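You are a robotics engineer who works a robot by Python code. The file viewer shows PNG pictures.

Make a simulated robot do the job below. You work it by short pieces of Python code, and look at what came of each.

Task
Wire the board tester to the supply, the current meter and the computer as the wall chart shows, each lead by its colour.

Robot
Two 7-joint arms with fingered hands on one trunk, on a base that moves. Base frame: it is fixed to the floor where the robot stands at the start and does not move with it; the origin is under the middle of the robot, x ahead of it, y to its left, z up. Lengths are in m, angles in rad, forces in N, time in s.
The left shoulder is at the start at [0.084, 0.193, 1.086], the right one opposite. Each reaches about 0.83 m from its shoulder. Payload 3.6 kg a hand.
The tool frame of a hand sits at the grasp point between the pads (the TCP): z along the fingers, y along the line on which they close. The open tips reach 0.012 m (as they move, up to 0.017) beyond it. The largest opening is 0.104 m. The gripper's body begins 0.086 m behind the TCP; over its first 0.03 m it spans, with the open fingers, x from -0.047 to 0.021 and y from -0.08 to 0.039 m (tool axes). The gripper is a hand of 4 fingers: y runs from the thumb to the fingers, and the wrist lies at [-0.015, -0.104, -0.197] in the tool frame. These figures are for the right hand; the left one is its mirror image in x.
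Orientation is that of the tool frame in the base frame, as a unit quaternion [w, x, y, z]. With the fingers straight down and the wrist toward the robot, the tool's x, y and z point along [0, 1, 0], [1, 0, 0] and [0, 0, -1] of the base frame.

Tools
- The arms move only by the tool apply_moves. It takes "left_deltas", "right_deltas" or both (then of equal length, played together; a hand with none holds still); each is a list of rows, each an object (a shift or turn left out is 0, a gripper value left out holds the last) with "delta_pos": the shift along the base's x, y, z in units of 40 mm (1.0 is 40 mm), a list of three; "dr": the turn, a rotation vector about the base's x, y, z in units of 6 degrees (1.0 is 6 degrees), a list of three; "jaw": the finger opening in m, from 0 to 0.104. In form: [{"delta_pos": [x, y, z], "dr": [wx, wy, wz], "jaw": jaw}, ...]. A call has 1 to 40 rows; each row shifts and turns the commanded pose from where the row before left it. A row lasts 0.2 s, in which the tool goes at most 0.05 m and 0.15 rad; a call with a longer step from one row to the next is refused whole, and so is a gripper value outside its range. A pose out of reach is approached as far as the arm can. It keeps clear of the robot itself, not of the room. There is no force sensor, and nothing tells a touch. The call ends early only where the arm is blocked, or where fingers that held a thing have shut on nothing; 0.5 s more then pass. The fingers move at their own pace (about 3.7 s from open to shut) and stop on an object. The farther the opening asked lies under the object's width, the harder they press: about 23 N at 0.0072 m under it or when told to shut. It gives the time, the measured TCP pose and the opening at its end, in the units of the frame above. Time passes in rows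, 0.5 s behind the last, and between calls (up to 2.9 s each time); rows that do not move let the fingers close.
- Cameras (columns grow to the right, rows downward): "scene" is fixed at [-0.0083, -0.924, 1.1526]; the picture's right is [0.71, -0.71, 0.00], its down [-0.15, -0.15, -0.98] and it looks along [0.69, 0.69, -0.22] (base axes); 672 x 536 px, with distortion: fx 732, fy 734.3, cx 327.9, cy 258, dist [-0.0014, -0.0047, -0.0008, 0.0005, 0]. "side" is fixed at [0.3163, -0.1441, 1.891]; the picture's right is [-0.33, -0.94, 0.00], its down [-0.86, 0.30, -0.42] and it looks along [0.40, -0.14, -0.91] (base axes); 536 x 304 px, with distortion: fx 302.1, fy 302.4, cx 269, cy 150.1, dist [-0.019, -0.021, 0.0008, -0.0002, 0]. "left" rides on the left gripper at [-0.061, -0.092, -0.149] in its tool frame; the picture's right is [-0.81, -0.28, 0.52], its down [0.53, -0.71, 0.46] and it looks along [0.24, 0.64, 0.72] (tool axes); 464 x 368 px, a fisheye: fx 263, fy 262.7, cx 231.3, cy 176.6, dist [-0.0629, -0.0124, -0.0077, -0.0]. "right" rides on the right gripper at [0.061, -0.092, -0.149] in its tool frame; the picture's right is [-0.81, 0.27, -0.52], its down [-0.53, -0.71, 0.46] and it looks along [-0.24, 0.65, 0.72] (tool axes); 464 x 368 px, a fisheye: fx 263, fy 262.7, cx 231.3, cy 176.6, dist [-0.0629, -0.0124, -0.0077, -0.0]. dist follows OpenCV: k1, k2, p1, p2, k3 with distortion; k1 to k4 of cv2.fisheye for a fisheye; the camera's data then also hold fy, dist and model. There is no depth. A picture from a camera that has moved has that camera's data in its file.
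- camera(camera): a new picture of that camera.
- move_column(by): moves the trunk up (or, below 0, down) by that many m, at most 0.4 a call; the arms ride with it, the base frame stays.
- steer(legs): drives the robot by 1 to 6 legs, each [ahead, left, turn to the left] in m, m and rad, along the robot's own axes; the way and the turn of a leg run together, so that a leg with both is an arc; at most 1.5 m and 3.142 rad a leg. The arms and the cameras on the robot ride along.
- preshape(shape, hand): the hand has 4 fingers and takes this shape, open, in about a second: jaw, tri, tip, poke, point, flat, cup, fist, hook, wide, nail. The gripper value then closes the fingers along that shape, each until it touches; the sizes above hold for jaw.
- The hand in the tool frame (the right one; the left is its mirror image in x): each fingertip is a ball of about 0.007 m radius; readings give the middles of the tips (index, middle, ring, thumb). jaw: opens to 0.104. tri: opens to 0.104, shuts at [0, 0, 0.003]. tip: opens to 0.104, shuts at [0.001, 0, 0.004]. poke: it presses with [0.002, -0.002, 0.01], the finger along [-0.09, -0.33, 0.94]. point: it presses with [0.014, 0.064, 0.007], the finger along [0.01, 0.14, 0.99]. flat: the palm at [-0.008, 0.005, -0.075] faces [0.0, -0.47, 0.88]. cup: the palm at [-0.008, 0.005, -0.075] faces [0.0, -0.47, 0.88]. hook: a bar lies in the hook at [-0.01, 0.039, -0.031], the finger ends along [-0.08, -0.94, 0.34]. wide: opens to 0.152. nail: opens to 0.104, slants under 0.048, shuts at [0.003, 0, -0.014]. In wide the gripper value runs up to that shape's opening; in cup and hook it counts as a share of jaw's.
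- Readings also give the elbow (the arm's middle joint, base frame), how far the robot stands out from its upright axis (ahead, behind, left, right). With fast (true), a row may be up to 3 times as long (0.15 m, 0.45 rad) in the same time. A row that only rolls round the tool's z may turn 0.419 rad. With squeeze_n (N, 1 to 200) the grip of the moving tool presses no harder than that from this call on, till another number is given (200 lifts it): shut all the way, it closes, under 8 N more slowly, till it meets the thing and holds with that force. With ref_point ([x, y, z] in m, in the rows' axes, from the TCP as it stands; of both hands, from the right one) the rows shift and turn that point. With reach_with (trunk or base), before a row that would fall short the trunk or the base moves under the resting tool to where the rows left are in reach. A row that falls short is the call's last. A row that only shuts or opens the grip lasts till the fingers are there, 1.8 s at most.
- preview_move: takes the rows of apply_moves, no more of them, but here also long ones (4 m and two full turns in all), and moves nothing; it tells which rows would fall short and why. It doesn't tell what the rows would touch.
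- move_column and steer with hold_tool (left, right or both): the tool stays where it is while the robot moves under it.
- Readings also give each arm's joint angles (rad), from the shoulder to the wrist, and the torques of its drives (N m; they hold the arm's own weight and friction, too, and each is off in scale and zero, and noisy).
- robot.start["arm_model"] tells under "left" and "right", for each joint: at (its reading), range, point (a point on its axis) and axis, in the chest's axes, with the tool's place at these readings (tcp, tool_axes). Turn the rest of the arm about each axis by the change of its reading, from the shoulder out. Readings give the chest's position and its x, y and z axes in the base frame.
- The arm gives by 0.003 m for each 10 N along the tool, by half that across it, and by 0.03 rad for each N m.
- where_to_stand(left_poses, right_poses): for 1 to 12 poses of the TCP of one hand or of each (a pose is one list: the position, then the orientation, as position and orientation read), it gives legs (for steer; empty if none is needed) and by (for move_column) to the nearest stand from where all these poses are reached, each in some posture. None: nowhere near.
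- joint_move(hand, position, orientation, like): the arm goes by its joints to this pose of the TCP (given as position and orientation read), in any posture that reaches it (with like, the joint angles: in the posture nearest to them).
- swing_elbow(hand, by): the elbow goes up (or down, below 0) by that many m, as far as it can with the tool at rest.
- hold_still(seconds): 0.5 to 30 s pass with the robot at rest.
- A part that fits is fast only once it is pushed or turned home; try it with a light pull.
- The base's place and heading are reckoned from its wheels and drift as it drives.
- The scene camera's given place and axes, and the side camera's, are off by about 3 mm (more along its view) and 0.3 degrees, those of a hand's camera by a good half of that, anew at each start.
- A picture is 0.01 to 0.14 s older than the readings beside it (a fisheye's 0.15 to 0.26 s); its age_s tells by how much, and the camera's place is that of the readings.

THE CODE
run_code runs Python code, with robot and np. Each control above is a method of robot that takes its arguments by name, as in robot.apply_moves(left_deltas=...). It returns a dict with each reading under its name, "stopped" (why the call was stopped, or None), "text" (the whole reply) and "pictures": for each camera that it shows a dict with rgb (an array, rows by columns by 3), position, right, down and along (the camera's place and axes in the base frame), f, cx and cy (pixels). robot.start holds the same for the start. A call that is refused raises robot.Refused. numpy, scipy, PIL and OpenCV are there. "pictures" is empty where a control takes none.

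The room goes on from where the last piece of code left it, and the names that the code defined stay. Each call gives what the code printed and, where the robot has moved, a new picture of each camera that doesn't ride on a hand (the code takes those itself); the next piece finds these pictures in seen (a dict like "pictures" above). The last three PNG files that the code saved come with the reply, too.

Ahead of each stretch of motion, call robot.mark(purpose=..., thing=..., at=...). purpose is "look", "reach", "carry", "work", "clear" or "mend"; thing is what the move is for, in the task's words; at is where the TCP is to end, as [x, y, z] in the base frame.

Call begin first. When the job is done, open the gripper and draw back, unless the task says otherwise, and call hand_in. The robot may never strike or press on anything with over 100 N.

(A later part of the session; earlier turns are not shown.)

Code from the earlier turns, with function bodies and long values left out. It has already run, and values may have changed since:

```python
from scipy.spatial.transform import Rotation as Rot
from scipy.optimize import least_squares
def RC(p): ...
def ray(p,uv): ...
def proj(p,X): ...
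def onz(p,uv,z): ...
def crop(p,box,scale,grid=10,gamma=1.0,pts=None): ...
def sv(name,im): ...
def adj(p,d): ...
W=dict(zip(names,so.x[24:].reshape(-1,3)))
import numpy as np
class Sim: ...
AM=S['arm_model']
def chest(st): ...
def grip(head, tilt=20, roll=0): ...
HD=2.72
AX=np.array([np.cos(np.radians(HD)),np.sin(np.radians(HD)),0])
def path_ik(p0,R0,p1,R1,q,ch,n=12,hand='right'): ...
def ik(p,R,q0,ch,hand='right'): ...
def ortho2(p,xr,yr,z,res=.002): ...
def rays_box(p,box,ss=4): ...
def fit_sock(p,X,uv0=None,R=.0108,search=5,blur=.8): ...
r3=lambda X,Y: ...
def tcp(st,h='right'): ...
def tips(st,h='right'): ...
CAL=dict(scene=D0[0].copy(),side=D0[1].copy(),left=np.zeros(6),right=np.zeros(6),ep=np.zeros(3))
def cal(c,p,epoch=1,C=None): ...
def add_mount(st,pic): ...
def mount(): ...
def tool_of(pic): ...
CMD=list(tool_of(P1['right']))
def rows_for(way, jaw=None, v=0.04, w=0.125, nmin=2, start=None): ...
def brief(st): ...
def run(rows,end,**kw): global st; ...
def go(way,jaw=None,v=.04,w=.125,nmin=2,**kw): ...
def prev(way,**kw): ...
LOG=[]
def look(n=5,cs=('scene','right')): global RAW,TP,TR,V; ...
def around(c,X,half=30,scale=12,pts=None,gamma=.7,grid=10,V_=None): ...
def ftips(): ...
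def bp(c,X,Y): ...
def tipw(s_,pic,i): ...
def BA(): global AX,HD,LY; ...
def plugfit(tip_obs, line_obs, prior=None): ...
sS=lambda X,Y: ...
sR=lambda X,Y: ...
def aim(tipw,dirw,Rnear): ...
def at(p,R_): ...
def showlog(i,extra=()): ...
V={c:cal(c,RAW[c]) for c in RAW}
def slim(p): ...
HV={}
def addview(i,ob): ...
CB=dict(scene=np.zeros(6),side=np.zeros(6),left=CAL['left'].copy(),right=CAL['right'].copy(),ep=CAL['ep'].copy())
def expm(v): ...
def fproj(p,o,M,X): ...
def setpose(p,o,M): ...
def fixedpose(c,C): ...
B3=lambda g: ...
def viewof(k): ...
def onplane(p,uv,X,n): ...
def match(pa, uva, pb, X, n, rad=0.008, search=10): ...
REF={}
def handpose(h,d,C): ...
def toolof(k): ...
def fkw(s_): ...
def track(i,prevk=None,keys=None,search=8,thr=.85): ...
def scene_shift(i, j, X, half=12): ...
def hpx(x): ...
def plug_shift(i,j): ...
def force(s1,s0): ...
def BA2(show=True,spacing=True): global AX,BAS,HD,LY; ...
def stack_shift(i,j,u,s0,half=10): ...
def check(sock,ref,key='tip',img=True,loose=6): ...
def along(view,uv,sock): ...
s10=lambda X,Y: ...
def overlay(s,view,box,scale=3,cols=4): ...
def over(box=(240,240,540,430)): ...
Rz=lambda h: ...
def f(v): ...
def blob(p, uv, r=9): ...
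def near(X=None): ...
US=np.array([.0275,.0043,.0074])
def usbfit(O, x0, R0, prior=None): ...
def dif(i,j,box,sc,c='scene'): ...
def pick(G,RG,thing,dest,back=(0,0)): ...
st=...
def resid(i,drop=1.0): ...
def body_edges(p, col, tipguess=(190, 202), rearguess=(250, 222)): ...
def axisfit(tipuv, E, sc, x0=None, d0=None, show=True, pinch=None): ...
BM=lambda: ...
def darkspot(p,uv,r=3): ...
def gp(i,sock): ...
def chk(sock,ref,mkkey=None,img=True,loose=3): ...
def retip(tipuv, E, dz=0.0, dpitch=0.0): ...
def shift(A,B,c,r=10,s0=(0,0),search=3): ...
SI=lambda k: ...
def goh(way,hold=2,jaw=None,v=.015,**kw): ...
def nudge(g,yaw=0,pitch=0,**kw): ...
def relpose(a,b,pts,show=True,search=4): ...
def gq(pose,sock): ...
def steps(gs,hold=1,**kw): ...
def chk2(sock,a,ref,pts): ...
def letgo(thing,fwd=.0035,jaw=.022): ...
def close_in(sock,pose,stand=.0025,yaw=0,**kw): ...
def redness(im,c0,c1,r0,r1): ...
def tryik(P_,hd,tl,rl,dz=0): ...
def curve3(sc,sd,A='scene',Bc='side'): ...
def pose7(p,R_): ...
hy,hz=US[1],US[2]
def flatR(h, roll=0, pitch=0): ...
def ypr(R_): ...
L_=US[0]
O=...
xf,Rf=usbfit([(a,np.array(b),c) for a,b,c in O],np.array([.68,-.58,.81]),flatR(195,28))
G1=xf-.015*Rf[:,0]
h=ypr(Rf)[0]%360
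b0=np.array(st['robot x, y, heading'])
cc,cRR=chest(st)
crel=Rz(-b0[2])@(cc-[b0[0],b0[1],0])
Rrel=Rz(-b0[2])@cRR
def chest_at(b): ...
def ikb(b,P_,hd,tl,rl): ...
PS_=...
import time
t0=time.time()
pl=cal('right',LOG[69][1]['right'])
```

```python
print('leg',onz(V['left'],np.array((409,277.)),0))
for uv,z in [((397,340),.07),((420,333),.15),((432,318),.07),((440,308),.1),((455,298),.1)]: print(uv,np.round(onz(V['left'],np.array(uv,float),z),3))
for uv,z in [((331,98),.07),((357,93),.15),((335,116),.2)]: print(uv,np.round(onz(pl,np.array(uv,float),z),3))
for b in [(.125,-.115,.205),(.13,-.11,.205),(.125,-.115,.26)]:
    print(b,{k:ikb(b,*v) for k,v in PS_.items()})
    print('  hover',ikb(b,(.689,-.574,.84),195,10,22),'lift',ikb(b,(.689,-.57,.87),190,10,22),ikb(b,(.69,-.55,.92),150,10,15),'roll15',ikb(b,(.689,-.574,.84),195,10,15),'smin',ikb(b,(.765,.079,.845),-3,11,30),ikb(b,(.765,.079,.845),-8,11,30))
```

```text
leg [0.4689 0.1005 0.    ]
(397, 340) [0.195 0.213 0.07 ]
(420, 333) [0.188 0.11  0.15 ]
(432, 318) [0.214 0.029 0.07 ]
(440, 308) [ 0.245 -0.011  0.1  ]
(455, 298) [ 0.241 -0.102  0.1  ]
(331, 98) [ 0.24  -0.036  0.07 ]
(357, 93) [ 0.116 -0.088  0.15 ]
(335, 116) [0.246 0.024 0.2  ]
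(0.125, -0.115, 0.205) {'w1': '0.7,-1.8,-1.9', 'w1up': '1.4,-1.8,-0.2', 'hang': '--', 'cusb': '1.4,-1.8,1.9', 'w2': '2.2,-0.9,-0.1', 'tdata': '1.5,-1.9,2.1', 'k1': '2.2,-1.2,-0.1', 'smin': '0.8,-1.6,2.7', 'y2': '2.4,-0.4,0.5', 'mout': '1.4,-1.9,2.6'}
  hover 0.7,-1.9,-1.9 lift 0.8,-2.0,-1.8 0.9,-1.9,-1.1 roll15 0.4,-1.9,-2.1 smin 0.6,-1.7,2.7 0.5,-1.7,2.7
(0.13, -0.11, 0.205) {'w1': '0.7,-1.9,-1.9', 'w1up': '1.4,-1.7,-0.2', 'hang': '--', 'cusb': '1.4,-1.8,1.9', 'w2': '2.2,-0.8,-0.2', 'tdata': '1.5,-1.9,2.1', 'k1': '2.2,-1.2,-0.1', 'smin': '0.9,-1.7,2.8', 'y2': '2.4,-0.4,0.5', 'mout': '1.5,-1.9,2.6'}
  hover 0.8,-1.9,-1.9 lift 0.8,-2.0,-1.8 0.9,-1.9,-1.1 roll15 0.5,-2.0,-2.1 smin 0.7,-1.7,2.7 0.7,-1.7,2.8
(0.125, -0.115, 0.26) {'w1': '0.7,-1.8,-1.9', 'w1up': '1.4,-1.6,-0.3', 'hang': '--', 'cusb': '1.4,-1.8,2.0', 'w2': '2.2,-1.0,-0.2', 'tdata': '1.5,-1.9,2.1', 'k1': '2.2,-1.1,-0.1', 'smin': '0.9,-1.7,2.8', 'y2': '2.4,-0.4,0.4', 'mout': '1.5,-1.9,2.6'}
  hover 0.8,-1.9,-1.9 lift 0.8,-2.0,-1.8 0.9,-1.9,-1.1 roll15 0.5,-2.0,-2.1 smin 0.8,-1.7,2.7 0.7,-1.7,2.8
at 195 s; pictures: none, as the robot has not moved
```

```python
way=[at((0.658,-0.55,.885),grip(-45,10,66)),at((0.64,-0.48,.925),grip(10,10,35)),at((0.635,-0.39,.925),grip(95,10,20))]
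t=prev(way,w=.135)
if 'every row is in reach' in t:
    robot.mark(purpose='reach',thing='white lead',at=at(G1,grip(195,10,22))[0].tolist())
    go(way,w=.135)
    bA=np.array(st['robot x, y, heading'])
    st=robot.steer(legs=[[0,-0.18,0]]);print(st['text'])
    bB=np.array(st['robot x, y, heading']);dR=Rz(bB[2]-bA[2])
    CMD[:]=[np.r_[bB[:2],0]+dR@(CMD[0]-np.r_[bA[:2],0]),dR@CMD[1]]
    look(6,('scene','right','side','left'));print(len(LOG)-1)
    sv('a.png',crop(V['right'],(0,0,464,368),2.3,40,.8,proj(V['right'],np.array([W[k] for k in REF]))))
    sv('b.png',crop(V['left'],(0,0,464,368),2.3,40,.8,proj(V['left'],np.array([W[k] for k in list(REF)+['s_minus','m_out']]))))
```

```text
22 every row is in reach
right fingertips at the last pose, as now bent (base frame): [[0.653, -0.388, 0.916], [0.645, -0.406, 0.953], [0.644, -0.423, 0.96], [0.617, -0.392, 0.931]]
t 199.6 stopped None pos [0.6336, -0.3899, 0.9096] w 0.0239 q [0.14, 1.484, 0.675, 1.384, 1.627, -1.496, -0.031] tips [0.0029, 0.019, -0.0127] [0.0016, -0.0203, -0.0142] tq [6.51, 11.06, 10.43, 1.32, 0.25, 0.29, 0.09] chest [0.1867, 0.0857, 1.0973]
t: 201.9
left_position: [0.5328, 0.1886, 1.0785]
left_orientation: [0.0, 0.63, 0.777, 0.001]
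left_grip_width: 0.1036
left_shape: jaw
left_fingertips: [[-0.0061, 0.058, 0.003], [0.0114, 0.059, 0.0039], [0.0284, 0.06, 0.0001], [-0.0001, -0.0595, 0.0023]]
left_joint angles: [2.409, 1.131, -1.094, 2.269, 1.52, -1.766, 1.094]
left_joint torques: [7.64, -0.71, 4.11, -1.73, -0.57, 0.5, 0.18]
left_elbow: [0.2861, 0.3928, 1.1358]
right_position: [0.6697, -0.5677, 0.9097]
right_orientation: [-0.181, 0.674, 0.713, -0.067]
right_grip_width: 0.0239
right_shape: nail
right_fingertips: [[0.0029, 0.019, -0.0127], [-0.0085, -0.0038, -0.0472], [-0.0255, -0.0078, -0.055], [0.0016, -0.0203, -0.0142]]
right_joint angles: [0.14, 1.48, 0.677, 1.386, 1.625, -1.499, -0.028]
right_joint torques: [6.73, 11.07, 10.75, 1.86, 0.14, 0.3, 0.08]
right_elbow: [0.3592, -0.5804, 1.0698]
trunk travel left (down, up): [-0.317, 0.219]
robot x, y, heading: [0.1592, -0.1101, 0.208]
stands out: [0.504, 0.281, 0.535, 0.657]
chest position: [0.2241, -0.0942, 1.0973]
chest axes: [[0.8169, 0.1723, -0.5505], [-0.2067, 0.9784, -0.0004], [0.5385, 0.1141, 0.8348]]
tool [ 0.6697 -0.5685  0.9099] -cmd mm [-5.9  1.2 -0.5] deg [ 0.1  -0.02 -0.14] read-tool [-0.   0.8 -0.2]
80
at 202 s; pictures: scene, side, a.png, b.png
```

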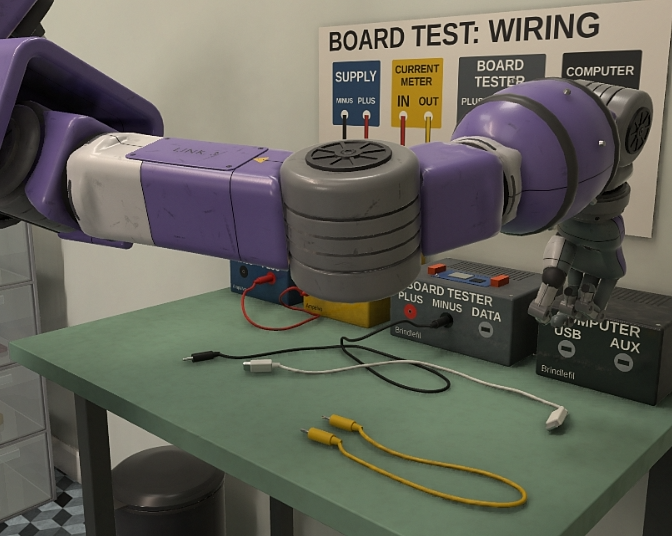

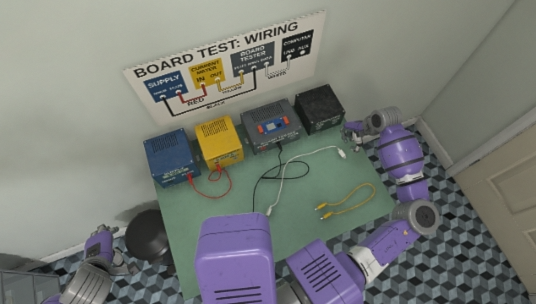

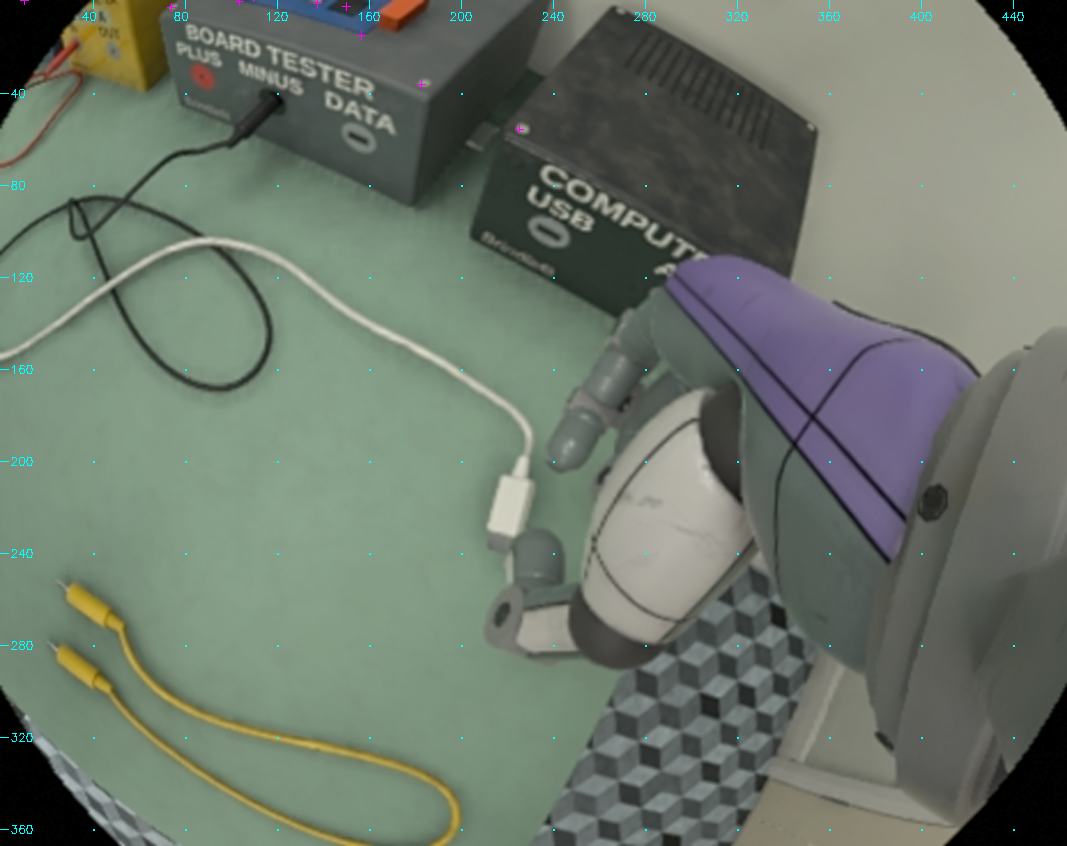

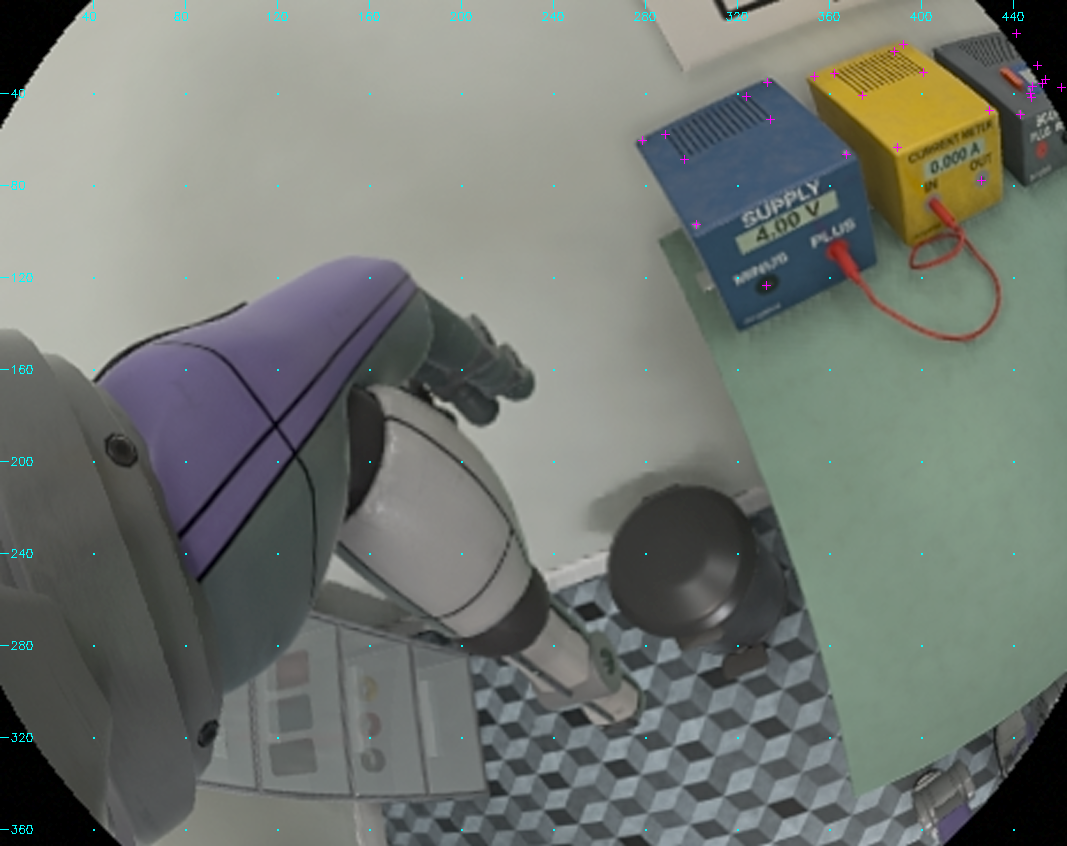

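```python
CMD[0]=TP+[0,0,.0005]
p=V['right'];ob={}
for k in('t_plus','t_data','c_usb','m_out'):
    uv,e=fit_sock(p,W[k]);print(k,np.round(uv-proj(p,W[k]),1),round(e,2));ob[k]=(uv,.2)
for k in('scr_t_fr','scr_c_fl'):
    uv=blob(p,proj(p,W[k])+[1,0],4);print(k,np.round(uv-proj(p,W[k]),1));ob[k]=(uv,.25)
pl=V['left'];obl={}
for k in('s_minus','m_out','t_plus'):
    uv,e=fit_sock(pl,W[k],search=3);print(k,np.round(uv-proj(pl,W[k]),1),round(e,2));obl[k]=(uv,.3)
sv('a.png',np.hstack([crop(p,(10,240,70,310),9,10,.8,proj(p,np.array([W[k] for k in('y1_tip','y2_tip','y1_end','y2_end')]))),crop(p,(195,180,255,250),9,10,.8)]))
sv('b.png',crop(p,(130,20,260,120),9,10,.8,np.array([o[0] for o in ob.values()])))
sv('c.png',crop(pl,(270,10,464,150),6,20,.8,proj(pl,np.array([W[k] for k in list(REF)+['s_minus','m_out']]))))
```

```text
t_plus [ 1.  -0.2] 0.04
t_data [ 1.1 -0.5] 0.03
c_usb [ 1.3 -0.6] 0.03
m_out [ 0.6 -0.1] 0.07
scr_t_fr [ 1.2 -0.7]
scr_c_fl [ 1.5 -0.4]
s_minus [ 0.2 -0.4] 0.04
m_out [ 0.1 -0.9] 0.07
t_plus [-0.1 -0.9] 0.05
at 202 s; pictures: a.png, b.png, c.png
```

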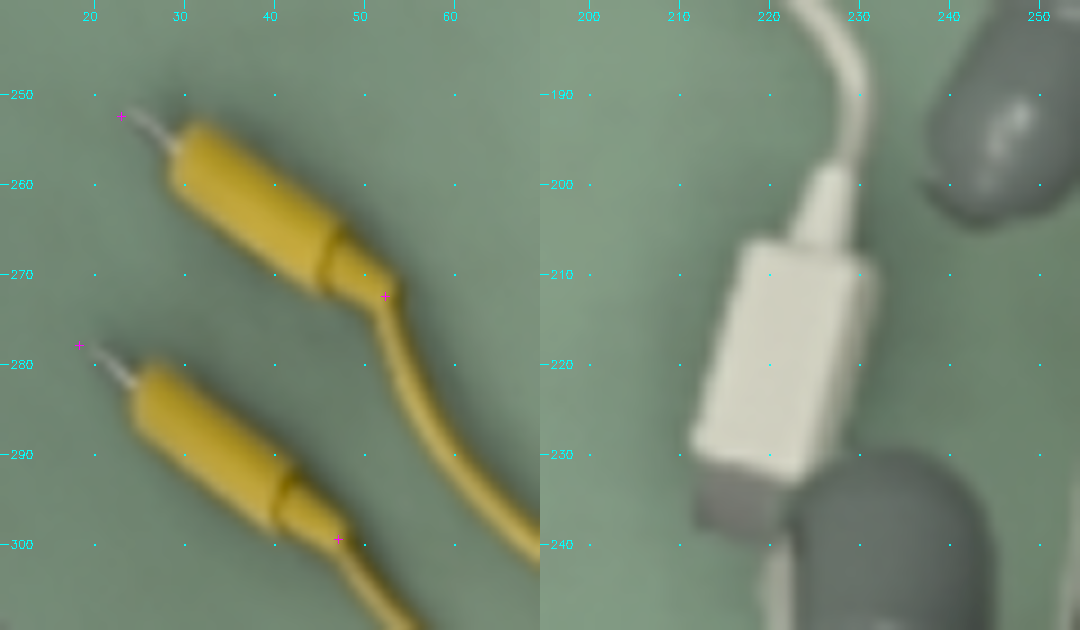

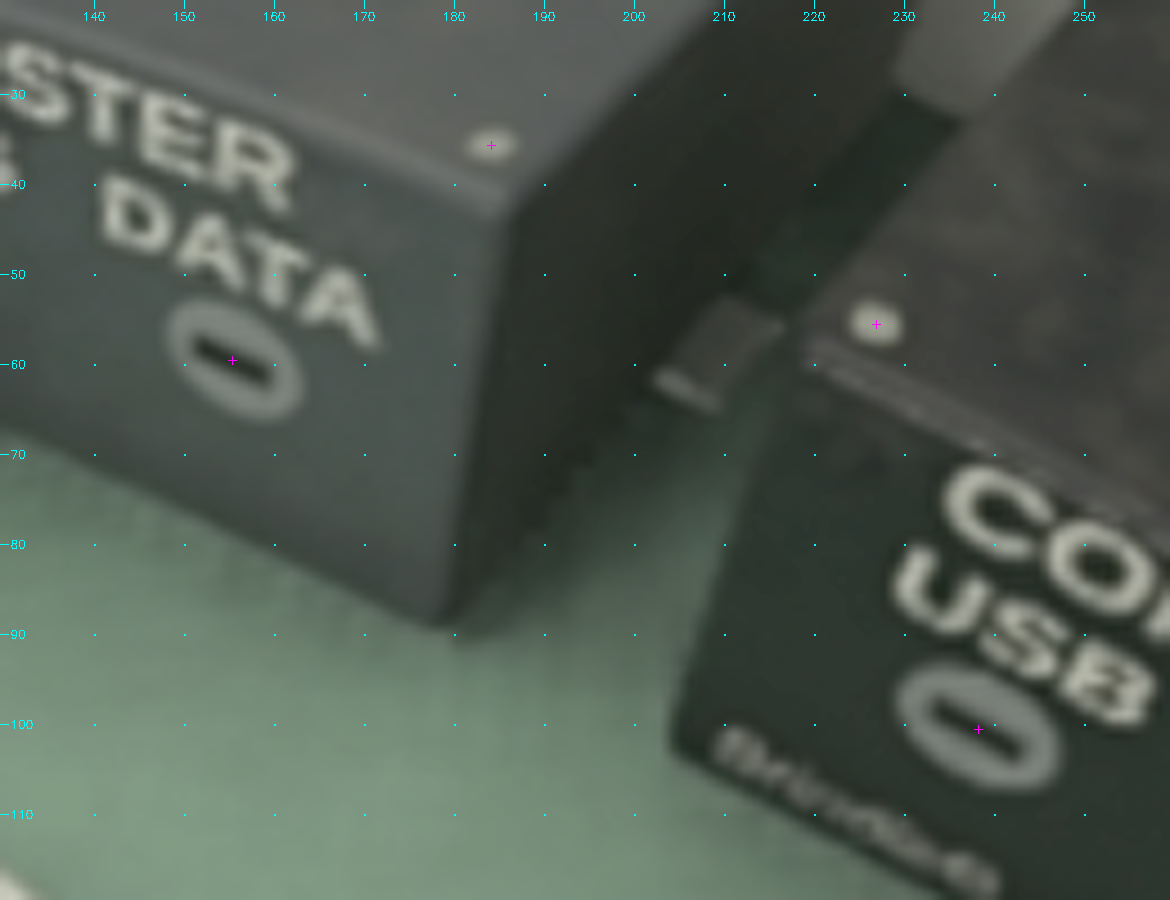

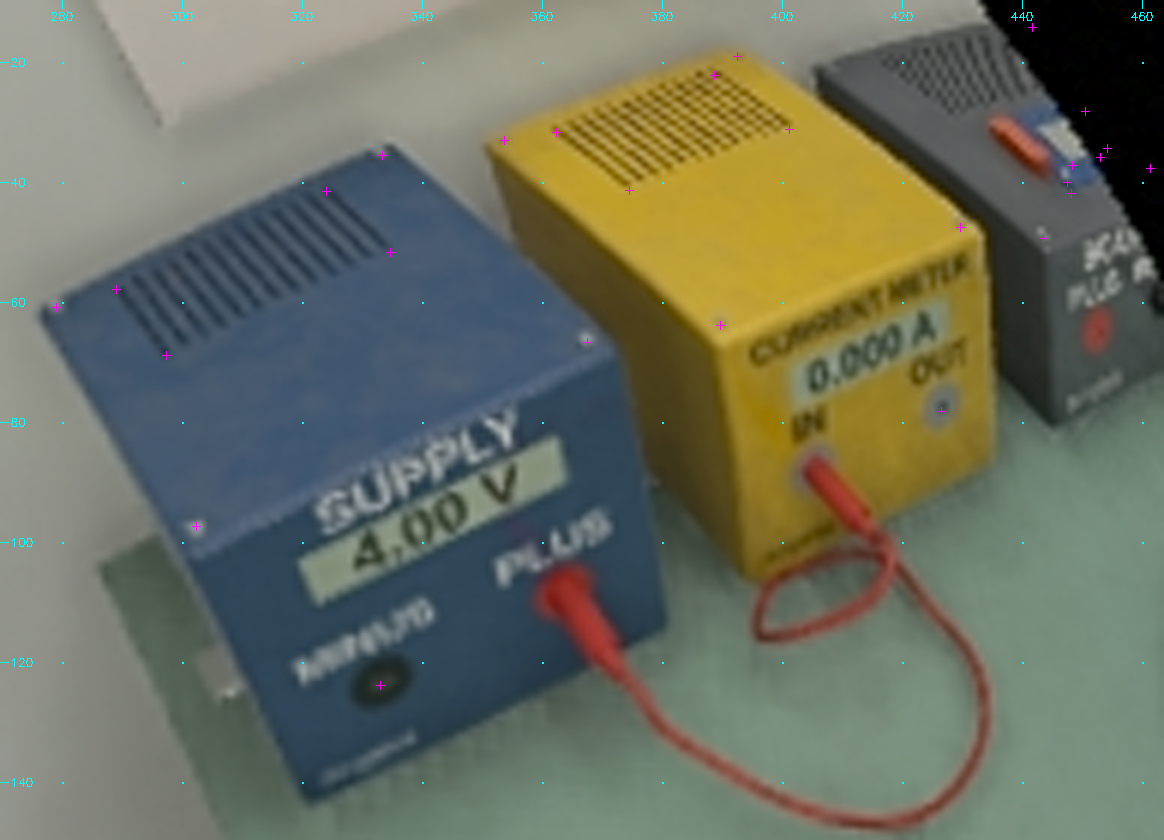

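```python
ob['y1_tip']=(np.array([23.7,251.9]),.5);ob['y2_tip']=(np.array([19.2,277.6]),.5)
def f(v):
    E=Rz(v[2]);r=[]
    for pic,o_,d in((p,ob,v[3:9]),(pl,obl,v[9:15])):
        q=adj(pic,d);r+=[(proj(q,E@W[k]+[v[0],v[1],0])-uv)/s for k,(uv,s) in o_.items()]+[d[:3]/.0006,d[3:]/.002]
    return np.concatenate(r+[v[:3]/[.004,.004,.005]])
r=least_squares(f,np.zeros(15),x_scale=.001);e2=r.x[:3];print(e2,np.round(r.fun,1));E2=Rz(e2[2]);t2=np.r_[e2[:2],0]
print('shift at c_usb, s_minus',(E2@W['c_usb']+t2-W['c_usb'])*1e3,(E2@W['s_minus']+t2-W['s_minus'])*1e3)
import copy
BK=copy.deepcopy((W,CB,CAL));HVBK={k:dict(h) for k,h in HV.items()}
for k,h in HV.items():
    if h['ep']==1:
        pic=dict(h['pic']);pic['position']=E2@np.array(pic['position'])+t2
        for a in('right','down','along'): pic[a]=E2@np.array(pic[a])
        h['pic']=pic;h['RC']=RC(pic);h['tcp']=(E2@h['tcp'][0]+t2,E2@h['tcp'][1])
        if 'fk' in h: h['fk']=(E2@h['fk'][0]+t2,E2@h['fk'][1])
for k in W: W[k]=E2@W[k]+t2
CB['ep']=CB['ep']+e2
addview(80,ob);t0=time.time();BA2(False);print(time.time()-t0,resid(80),HD,W['c_usb'],W['t_data'],CB['ep'])
V={c:cal(c,RAW[c]) for c in RAW};pv=viewof(80)
O=[(pv,(223.3,233),(0,hy,-hz)),(pv,(211,229.8),(0,hy,hz)),(pv,(217.5,205.6),(-L_,hy,hz)),(pv,(232.2,209.3),(-L_,-hy,-hz)),
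(V['scene'],(556.8,417.8),(0,hy,-hz)),(V['scene'],(561,424.2),(0,-hy,-hz)),(V['scene'],(567.5,411.5),(-L_,-hy,-hz)),(V['scene'],(552,411.3),(-L_,hy,hz))]
xf,Rf=usbfit([(a,np.array(b),c) for a,b,c in O],np.array([.68,-.58,.81]),flatR(195,38));print(ypr(Rf));G1=xf-.015*Rf[:,0];print(G1)
```

```text
[ 0.0006 -0.0018  0.0017] [-0.4 -0.4  0.5  0.3 -0.5 -0.1  0.1 -0.6  0.6  0.8 -0.6 -0.5  0.4  0.6  0.1  0.4 -0.1 -0.  -0.2  0.6  0.1  0.1  0.2 -0.5 -0.3  0.5 -0.2  0.5  0.1
  0.1 -0.3  0.8  0.3 -0.2  0.2 -0.4  0.3]
shift at c_usb, s_minus [ 1.4694 -0.4339  0.    ] [ 0.468  -0.4835  0.    ]
4.952598333358765 {'t_plus': [-0.1, -0.0], 't_data': [0.1, 0.1], 'c_usb': [-0.0, -0.0], 'm_out': [-0.0, -0.0], 'scr_t_fr': [0.1, 0.1], 'scr_c_fl': [-0.1, -0.1], 'y1_tip': [0.1, 0.2], 'y2_tip': [-0.0, 0.2]} 2.8786119523420424 [ 0.8083 -0.5204  0.8451] [ 0.8026 -0.4076  0.845 ] [ 0.0012 -0.      0.0028]
front [ 0.6763 -0.5778  0.8082] yaw,pitch,roll [-164.3   -6.9  129.9] res [-0.4 -0.2  0.4 -0.1  0.1  0.1  0.5  0.2 -0.3 -0.1  0.5  0.1 -0.2  0.4 -0.5 -0.3] sd [0.2 0.2 0.4 1.6 1.1 0.6]
[-164.3   -6.9   39.9]
[ 0.6907 -0.5738  0.81  ]
at 202 s; pictures: none, as the robot has not moved
```

```python
RG=grip(195.7,6,9);Lf=np.array([-np.sin(np.radians(195.7)),np.cos(np.radians(195.7)),0])
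G=G1-.002*Lf;G[2]=.811
way=[at((.682,-.572,.885),grip(160,8,16)),at(G+[0,0,.024],RG)]
t=prev(way+[at(G,RG)],w=.135)
if 'every row is in reach' in t:
    go(way,jaw=.016,w=.135)
    look(6,('scene','right'));print(len(LOG)-1);print(ftips())
    sv('a.png',around('scene',G1+[0,0,.015],45,11,ftips()))
    sv('b.png',crop(V['right'],(160,160,300,300),7,10,.8))
```

```text
16 every row is in reach
right fingertips at the last pose, as now bent (base frame): [[0.686, -0.551, 0.806], [0.705, -0.564, 0.842], [0.721, -0.561, 0.848], [0.696, -0.588, 0.814]]
t 205.3 stopped None pos [0.6917, -0.5703, 0.8202] w 0.0156 q [-0.784, 2.063, 0.693, 0.632, 2.543, -1.649, -2.225] tips [0.0023, 0.0144, -0.0129] [0.0023, -0.0156, -0.0156] tq [11.69, 2.48, 4.67, -2.94, 0.29, -0.52, 0.1] chest [0.2234, -0.0938, 1.0982]
tool [ 0.6926 -0.5729  0.8197] -cmd mm [ 1.  -1.1 -0.5] deg [0.25 0.2  0.02] read-tool [-0.9  2.6  0.5]
81
[[ 0.6874 -0.5575  0.8304]
 [ 0.6956 -0.5856  0.8376]]
at 205 s; pictures: scene, side, a.png, b.png
```

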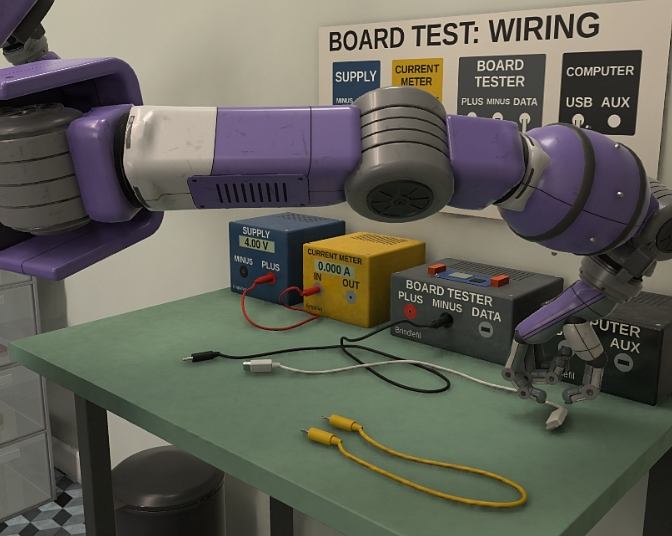

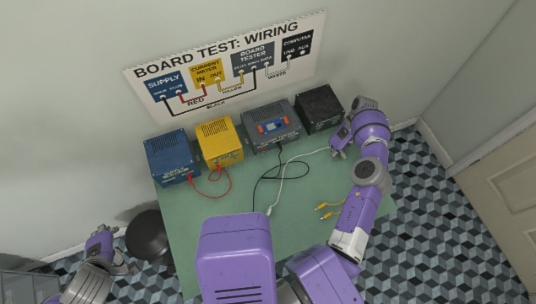

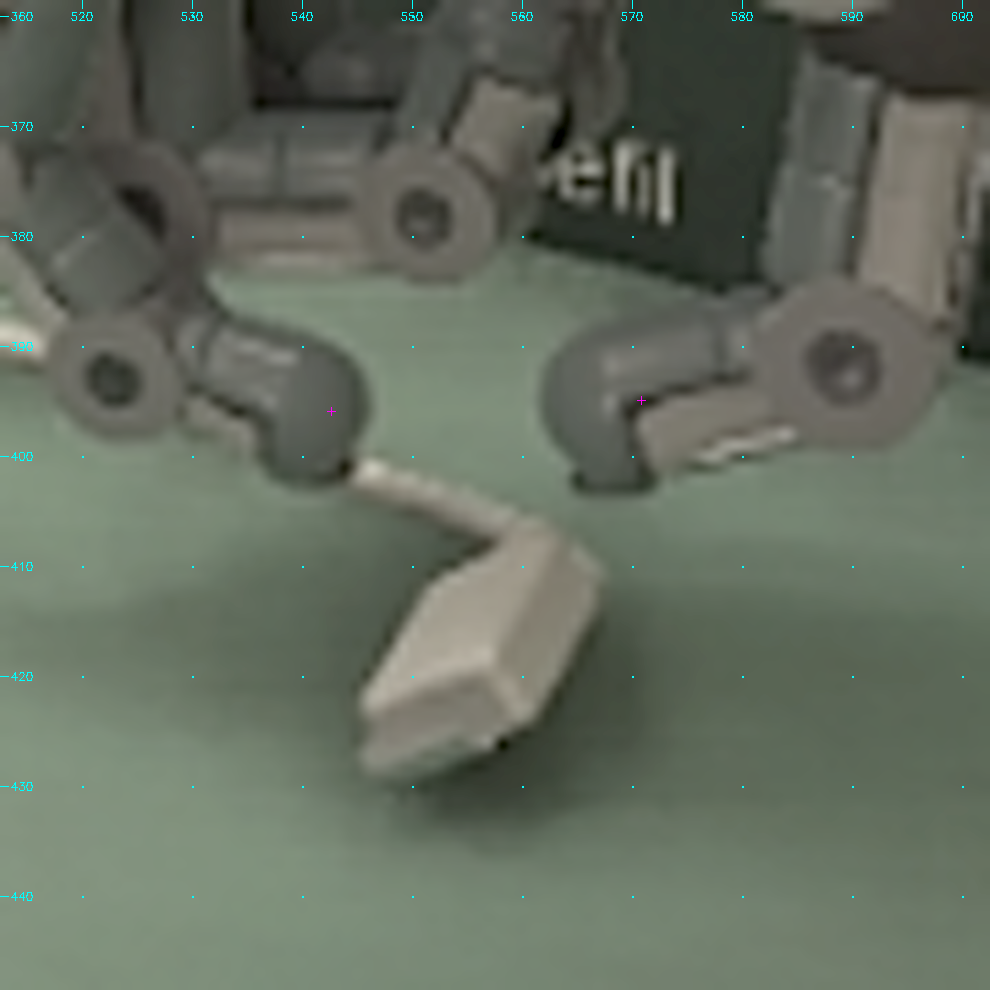

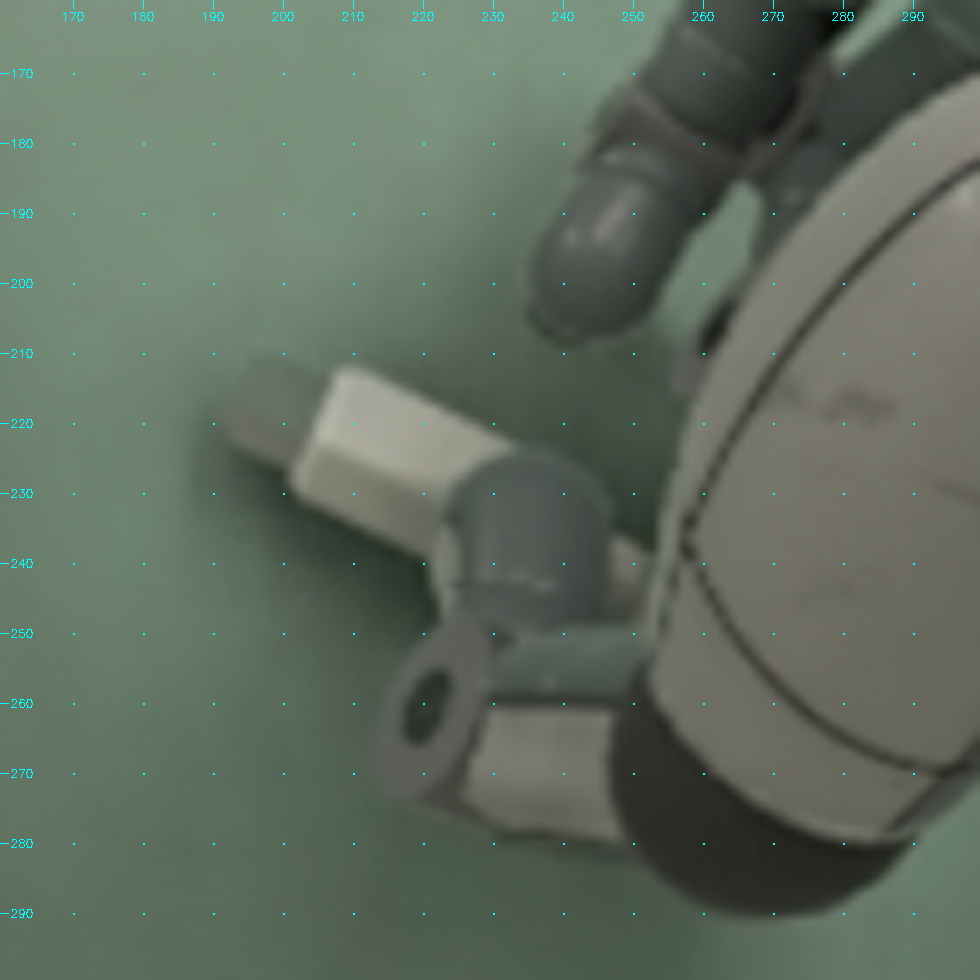

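```python
Hd=np.array([np.cos(np.radians(195.7)),np.sin(np.radians(195.7)),0]);m=ftips().mean(0)
e=[]
for uv,k in[((208.5,211.3),(0,hy,hz)),((204,223),(0,hy,-hz)),((200.5,229.3),(0,-hy,-hz))]:
    X=xf+Rf@k;e.append(onz(V['right'],np.array(uv),X[2])-X)
e=np.mean(e,0);print(np.round(e*1e3,1),'front ahead of pinch',(xf+e-m)@Hd)
ax=(xf+e-m)@Hd-.0165
d1=.0025*Lf+ax*Hd
goh([(CMD[0]+d1+[0,0,-.008],None),(CMD[0]+d1+[0,0,-.0222],None)],hold=1,v=.006)
look(6,('scene','right'));print(len(LOG)-1);print(ftips())
sv('a.png',around('scene',G1+[0,0,.005],40,12,ftips()))
sv('b.png',crop(V['right'],(160,160,300,300),7,10,.8))
```

```text
[ 0.7 -2.2  0. ] front ahead of pinch 0.016192978126820065
t 206.9 stopped None pos [0.6926, -0.5735, 0.7978] w 0.0156 q [-0.892, 2.093, 0.719, 0.557, 2.588, -1.637, -2.272] tips [0.0023, 0.0144, -0.0129] [0.0023, -0.0156, -0.0156] tq [12.08, 1.48, 4.55, -2.96, 0.31, -0.37, 0.07] chest [0.2234, -0.0938, 1.0982]
tool [ 0.6925 -0.5739  0.7964] -cmd mm [-0.1  0.2 -1.5] deg [ 0.17  0.26 -0.04] read-tool [0.1 0.4 1.4]
82
[[ 0.6873 -0.5586  0.8071]
 [ 0.6955 -0.5866  0.8144]]
at 207 s; pictures: scene, side, a.png, b.png
```

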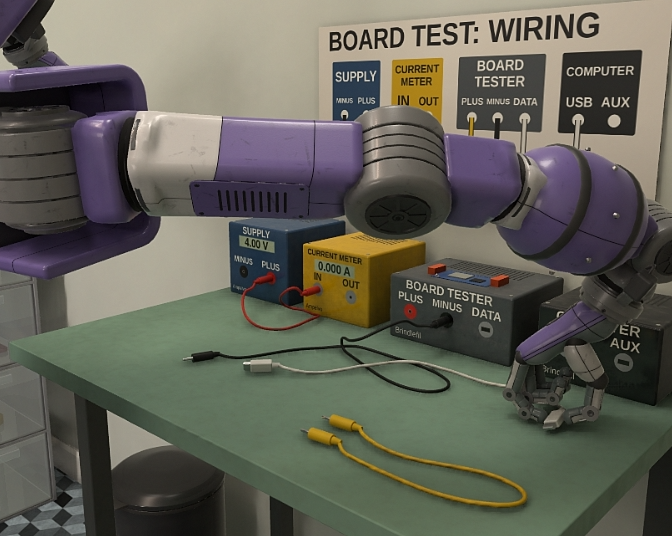

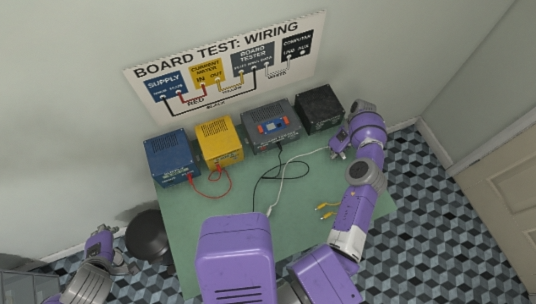

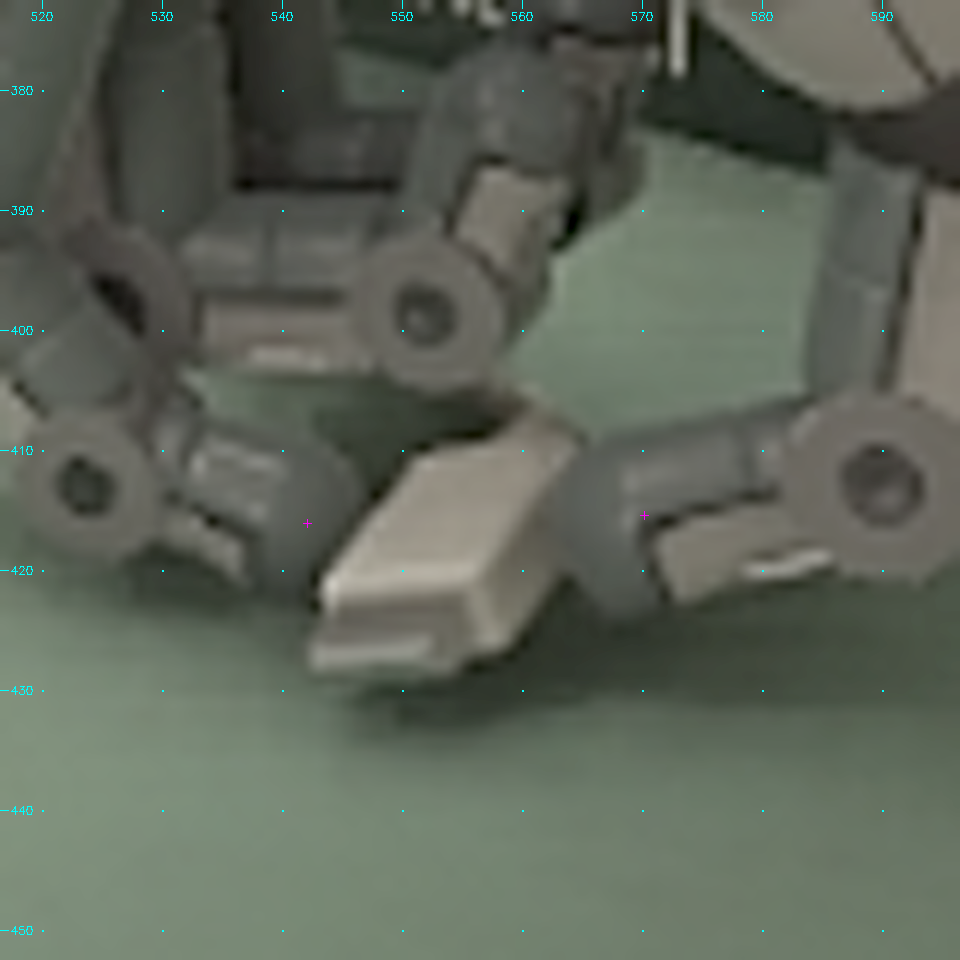

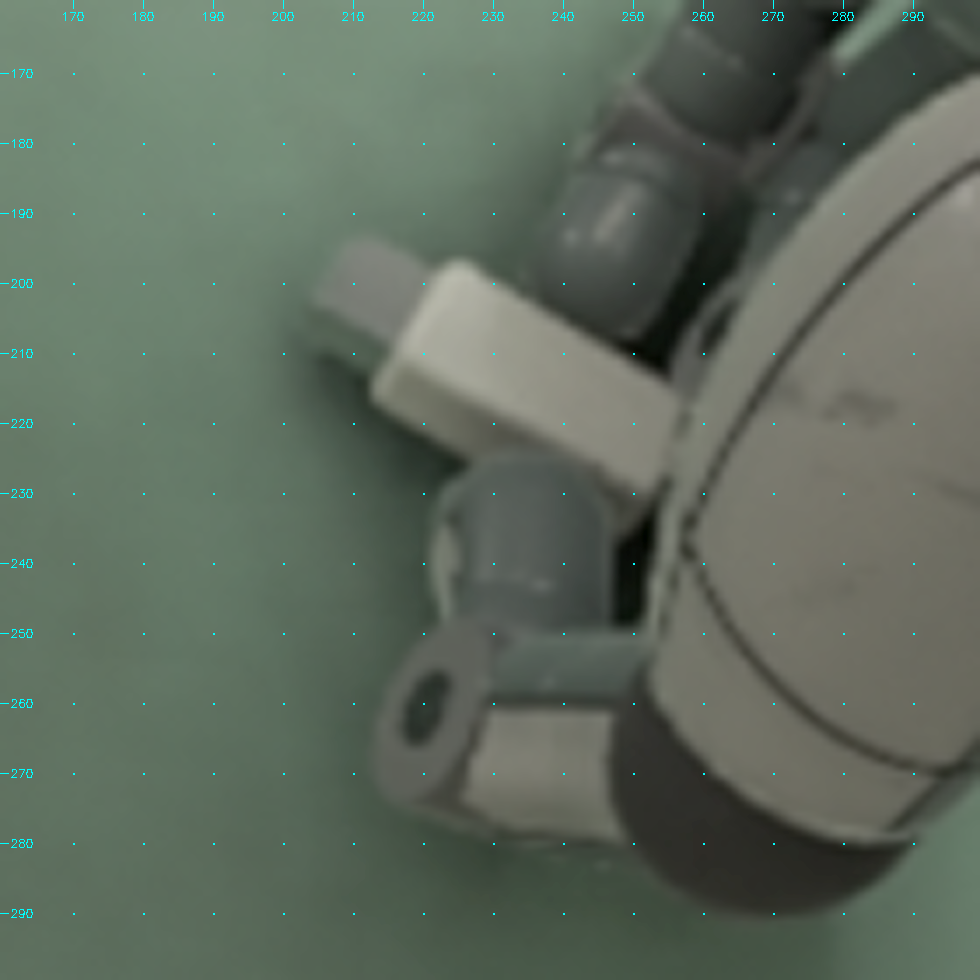

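```python
run([dict(jaw=0.0)],list(CMD),squeeze_n=6)
robot.mark(purpose='carry',thing='white lead',at=(W['c_usb']-.04*AX+[0,0,-.012]).tolist())
run([dict(delta_pos=[0,0,.2])]*3,[CMD[0]+[0,0,.024],CMD[1]])
look(6,('scene','right','side'));print(len(LOG)-1);print(ftips())
sv('a.png',around('scene',G1+[0,0,.025],40,12,ftips()))
sv('b.png',crop(V['right'],(190,175,270,255),12,10,.8))
```

```text
t 208.3 stopped None pos [0.6928, -0.5735, 0.7978] w 0.0127 q [-0.89, 2.093, 0.719, 0.557, 2.588, -1.637, -2.272] tips [0.0028, 0.0127, -0.0138] [0.002, -0.0145, -0.0147] tq [12.32, 1.07, 4.53, -2.81, 0.3, -0.48, 0.05] chest [0.2234, -0.0938, 1.0982]
t 209.3 stopped None pos [0.6929, -0.5738, 0.821] w 0.0122 q [-0.799, 2.072, 0.705, 0.6, 2.543, -1.667, -2.234] tips [0.0028, 0.0127, -0.0138] [0.0035, -0.0146, -0.015] tq [12.03, 2.13, 4.8, -2.78, 0.34, -0.55, 0.07] chest [0.2233, -0.0938, 1.0982]
tool [ 0.694  -0.5732  0.8211] -cmd mm [ 1.3  0.9 -0.8] deg [ 0.08  0.24 -0.09] read-tool [-1.1 -0.6 -0.1]
83
[[ 0.6887 -0.5594  0.833 ]
 [ 0.6954 -0.5854  0.8385]]
at 209 s; pictures: scene, side, a.png, b.png
```

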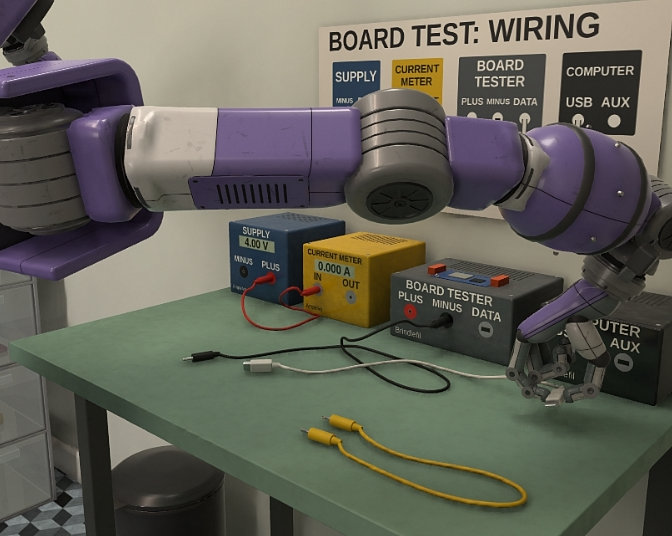

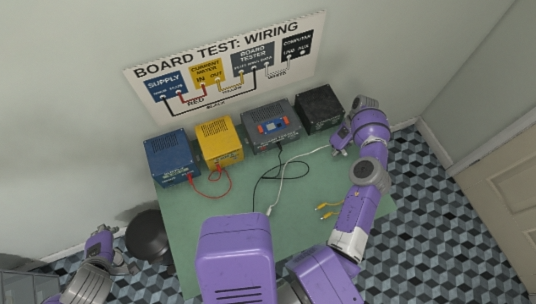

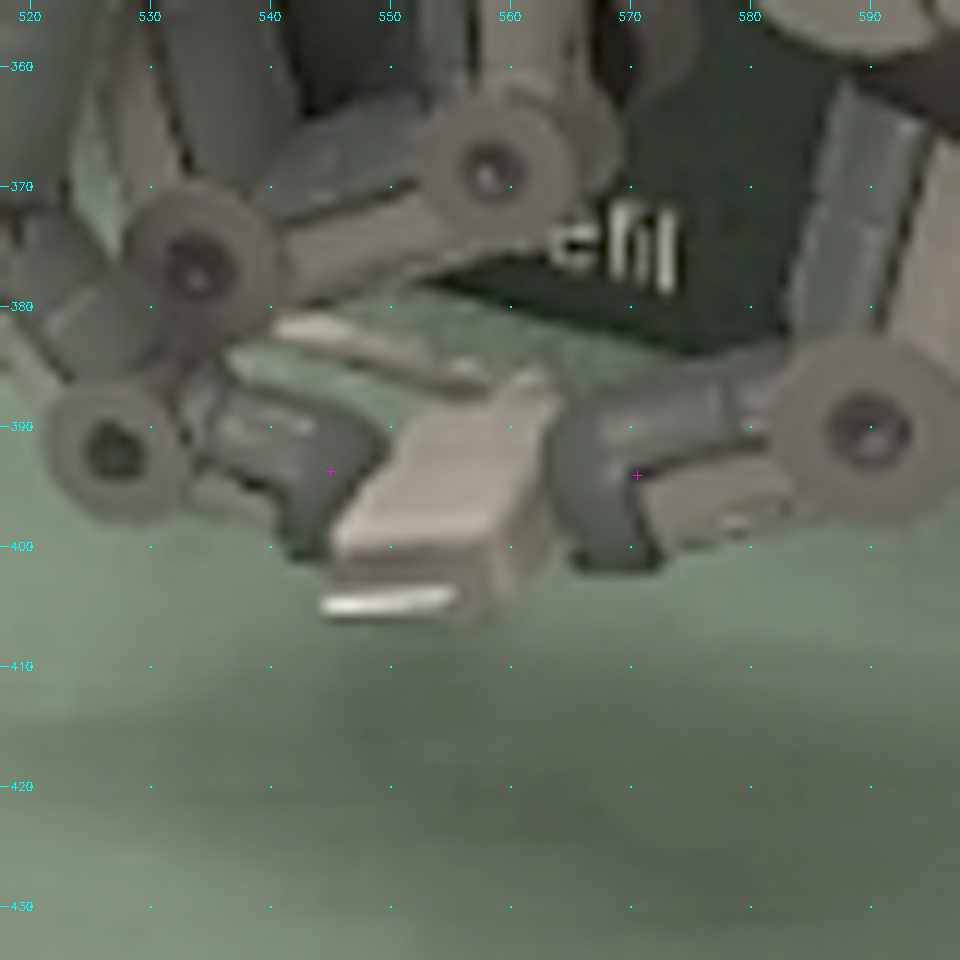

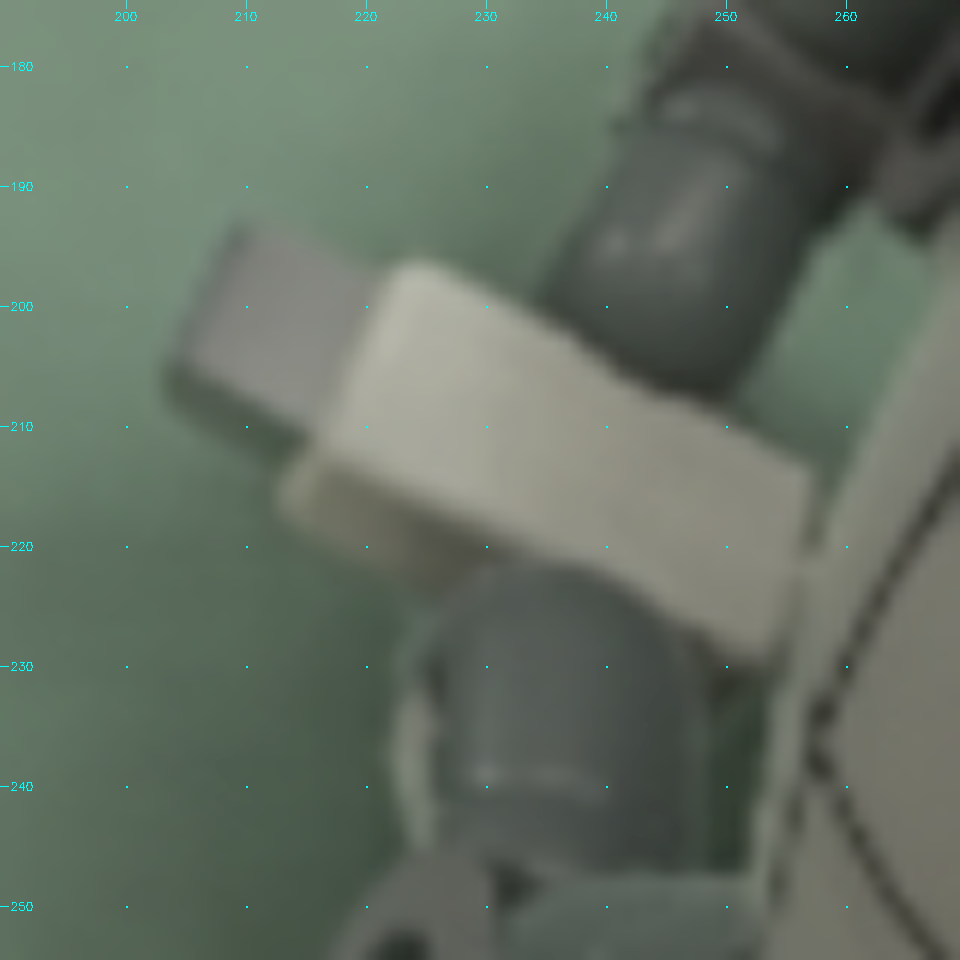

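```python
way=[at((.685,-.56,.875),grip(175,8,12)),at((.68,-.53,.94),grip(110,12,12)),at((.69,-.52,.95),grip(40,15,10))]
t=prev(way+[at((.75,-.523,.85),grip(3,15,0))],w=.125)
if 'every row is in reach' in t:
    go(way,w=.125,squeeze_n=8)
    look(2,('scene','right','side'));print(len(LOG)-1)
    sv('a.png',crop(V['scene'],(220,220,660,500),2.8,20,.8))
    sv('b.png',crop(V['right'],(0,0,464,368),2.3,40,.8))
```

```text
29 every row is in reach
right fingertips at the last pose, as now bent (base frame): [[0.751, -0.537, 0.849], [0.728, -0.522, 0.888], [0.71, -0.521, 0.891], [0.749, -0.51, 0.85]]
t 214.6 stopped None pos [0.6903, -0.5189, 0.934] w 0.0112 q [0.129, 1.321, 0.813, 1.922, 1.086, -1.597, 1.288] tips [0.003, 0.0134, -0.0132] [0.0035, -0.0146, -0.015] tq [6.57, 9.79, 9.92, 1.8, -0.3, 0.47, 0.0] chest [0.2234, -0.0938, 1.0982]
tool [ 0.6918 -0.519   0.9354] -cmd mm [1.6 0.  0.3] deg [ 0.    0.09 -0.  ] read-tool [-1.5  0.1 -1.4]
84
at 215 s; pictures: scene, side, a.png, b.png
```

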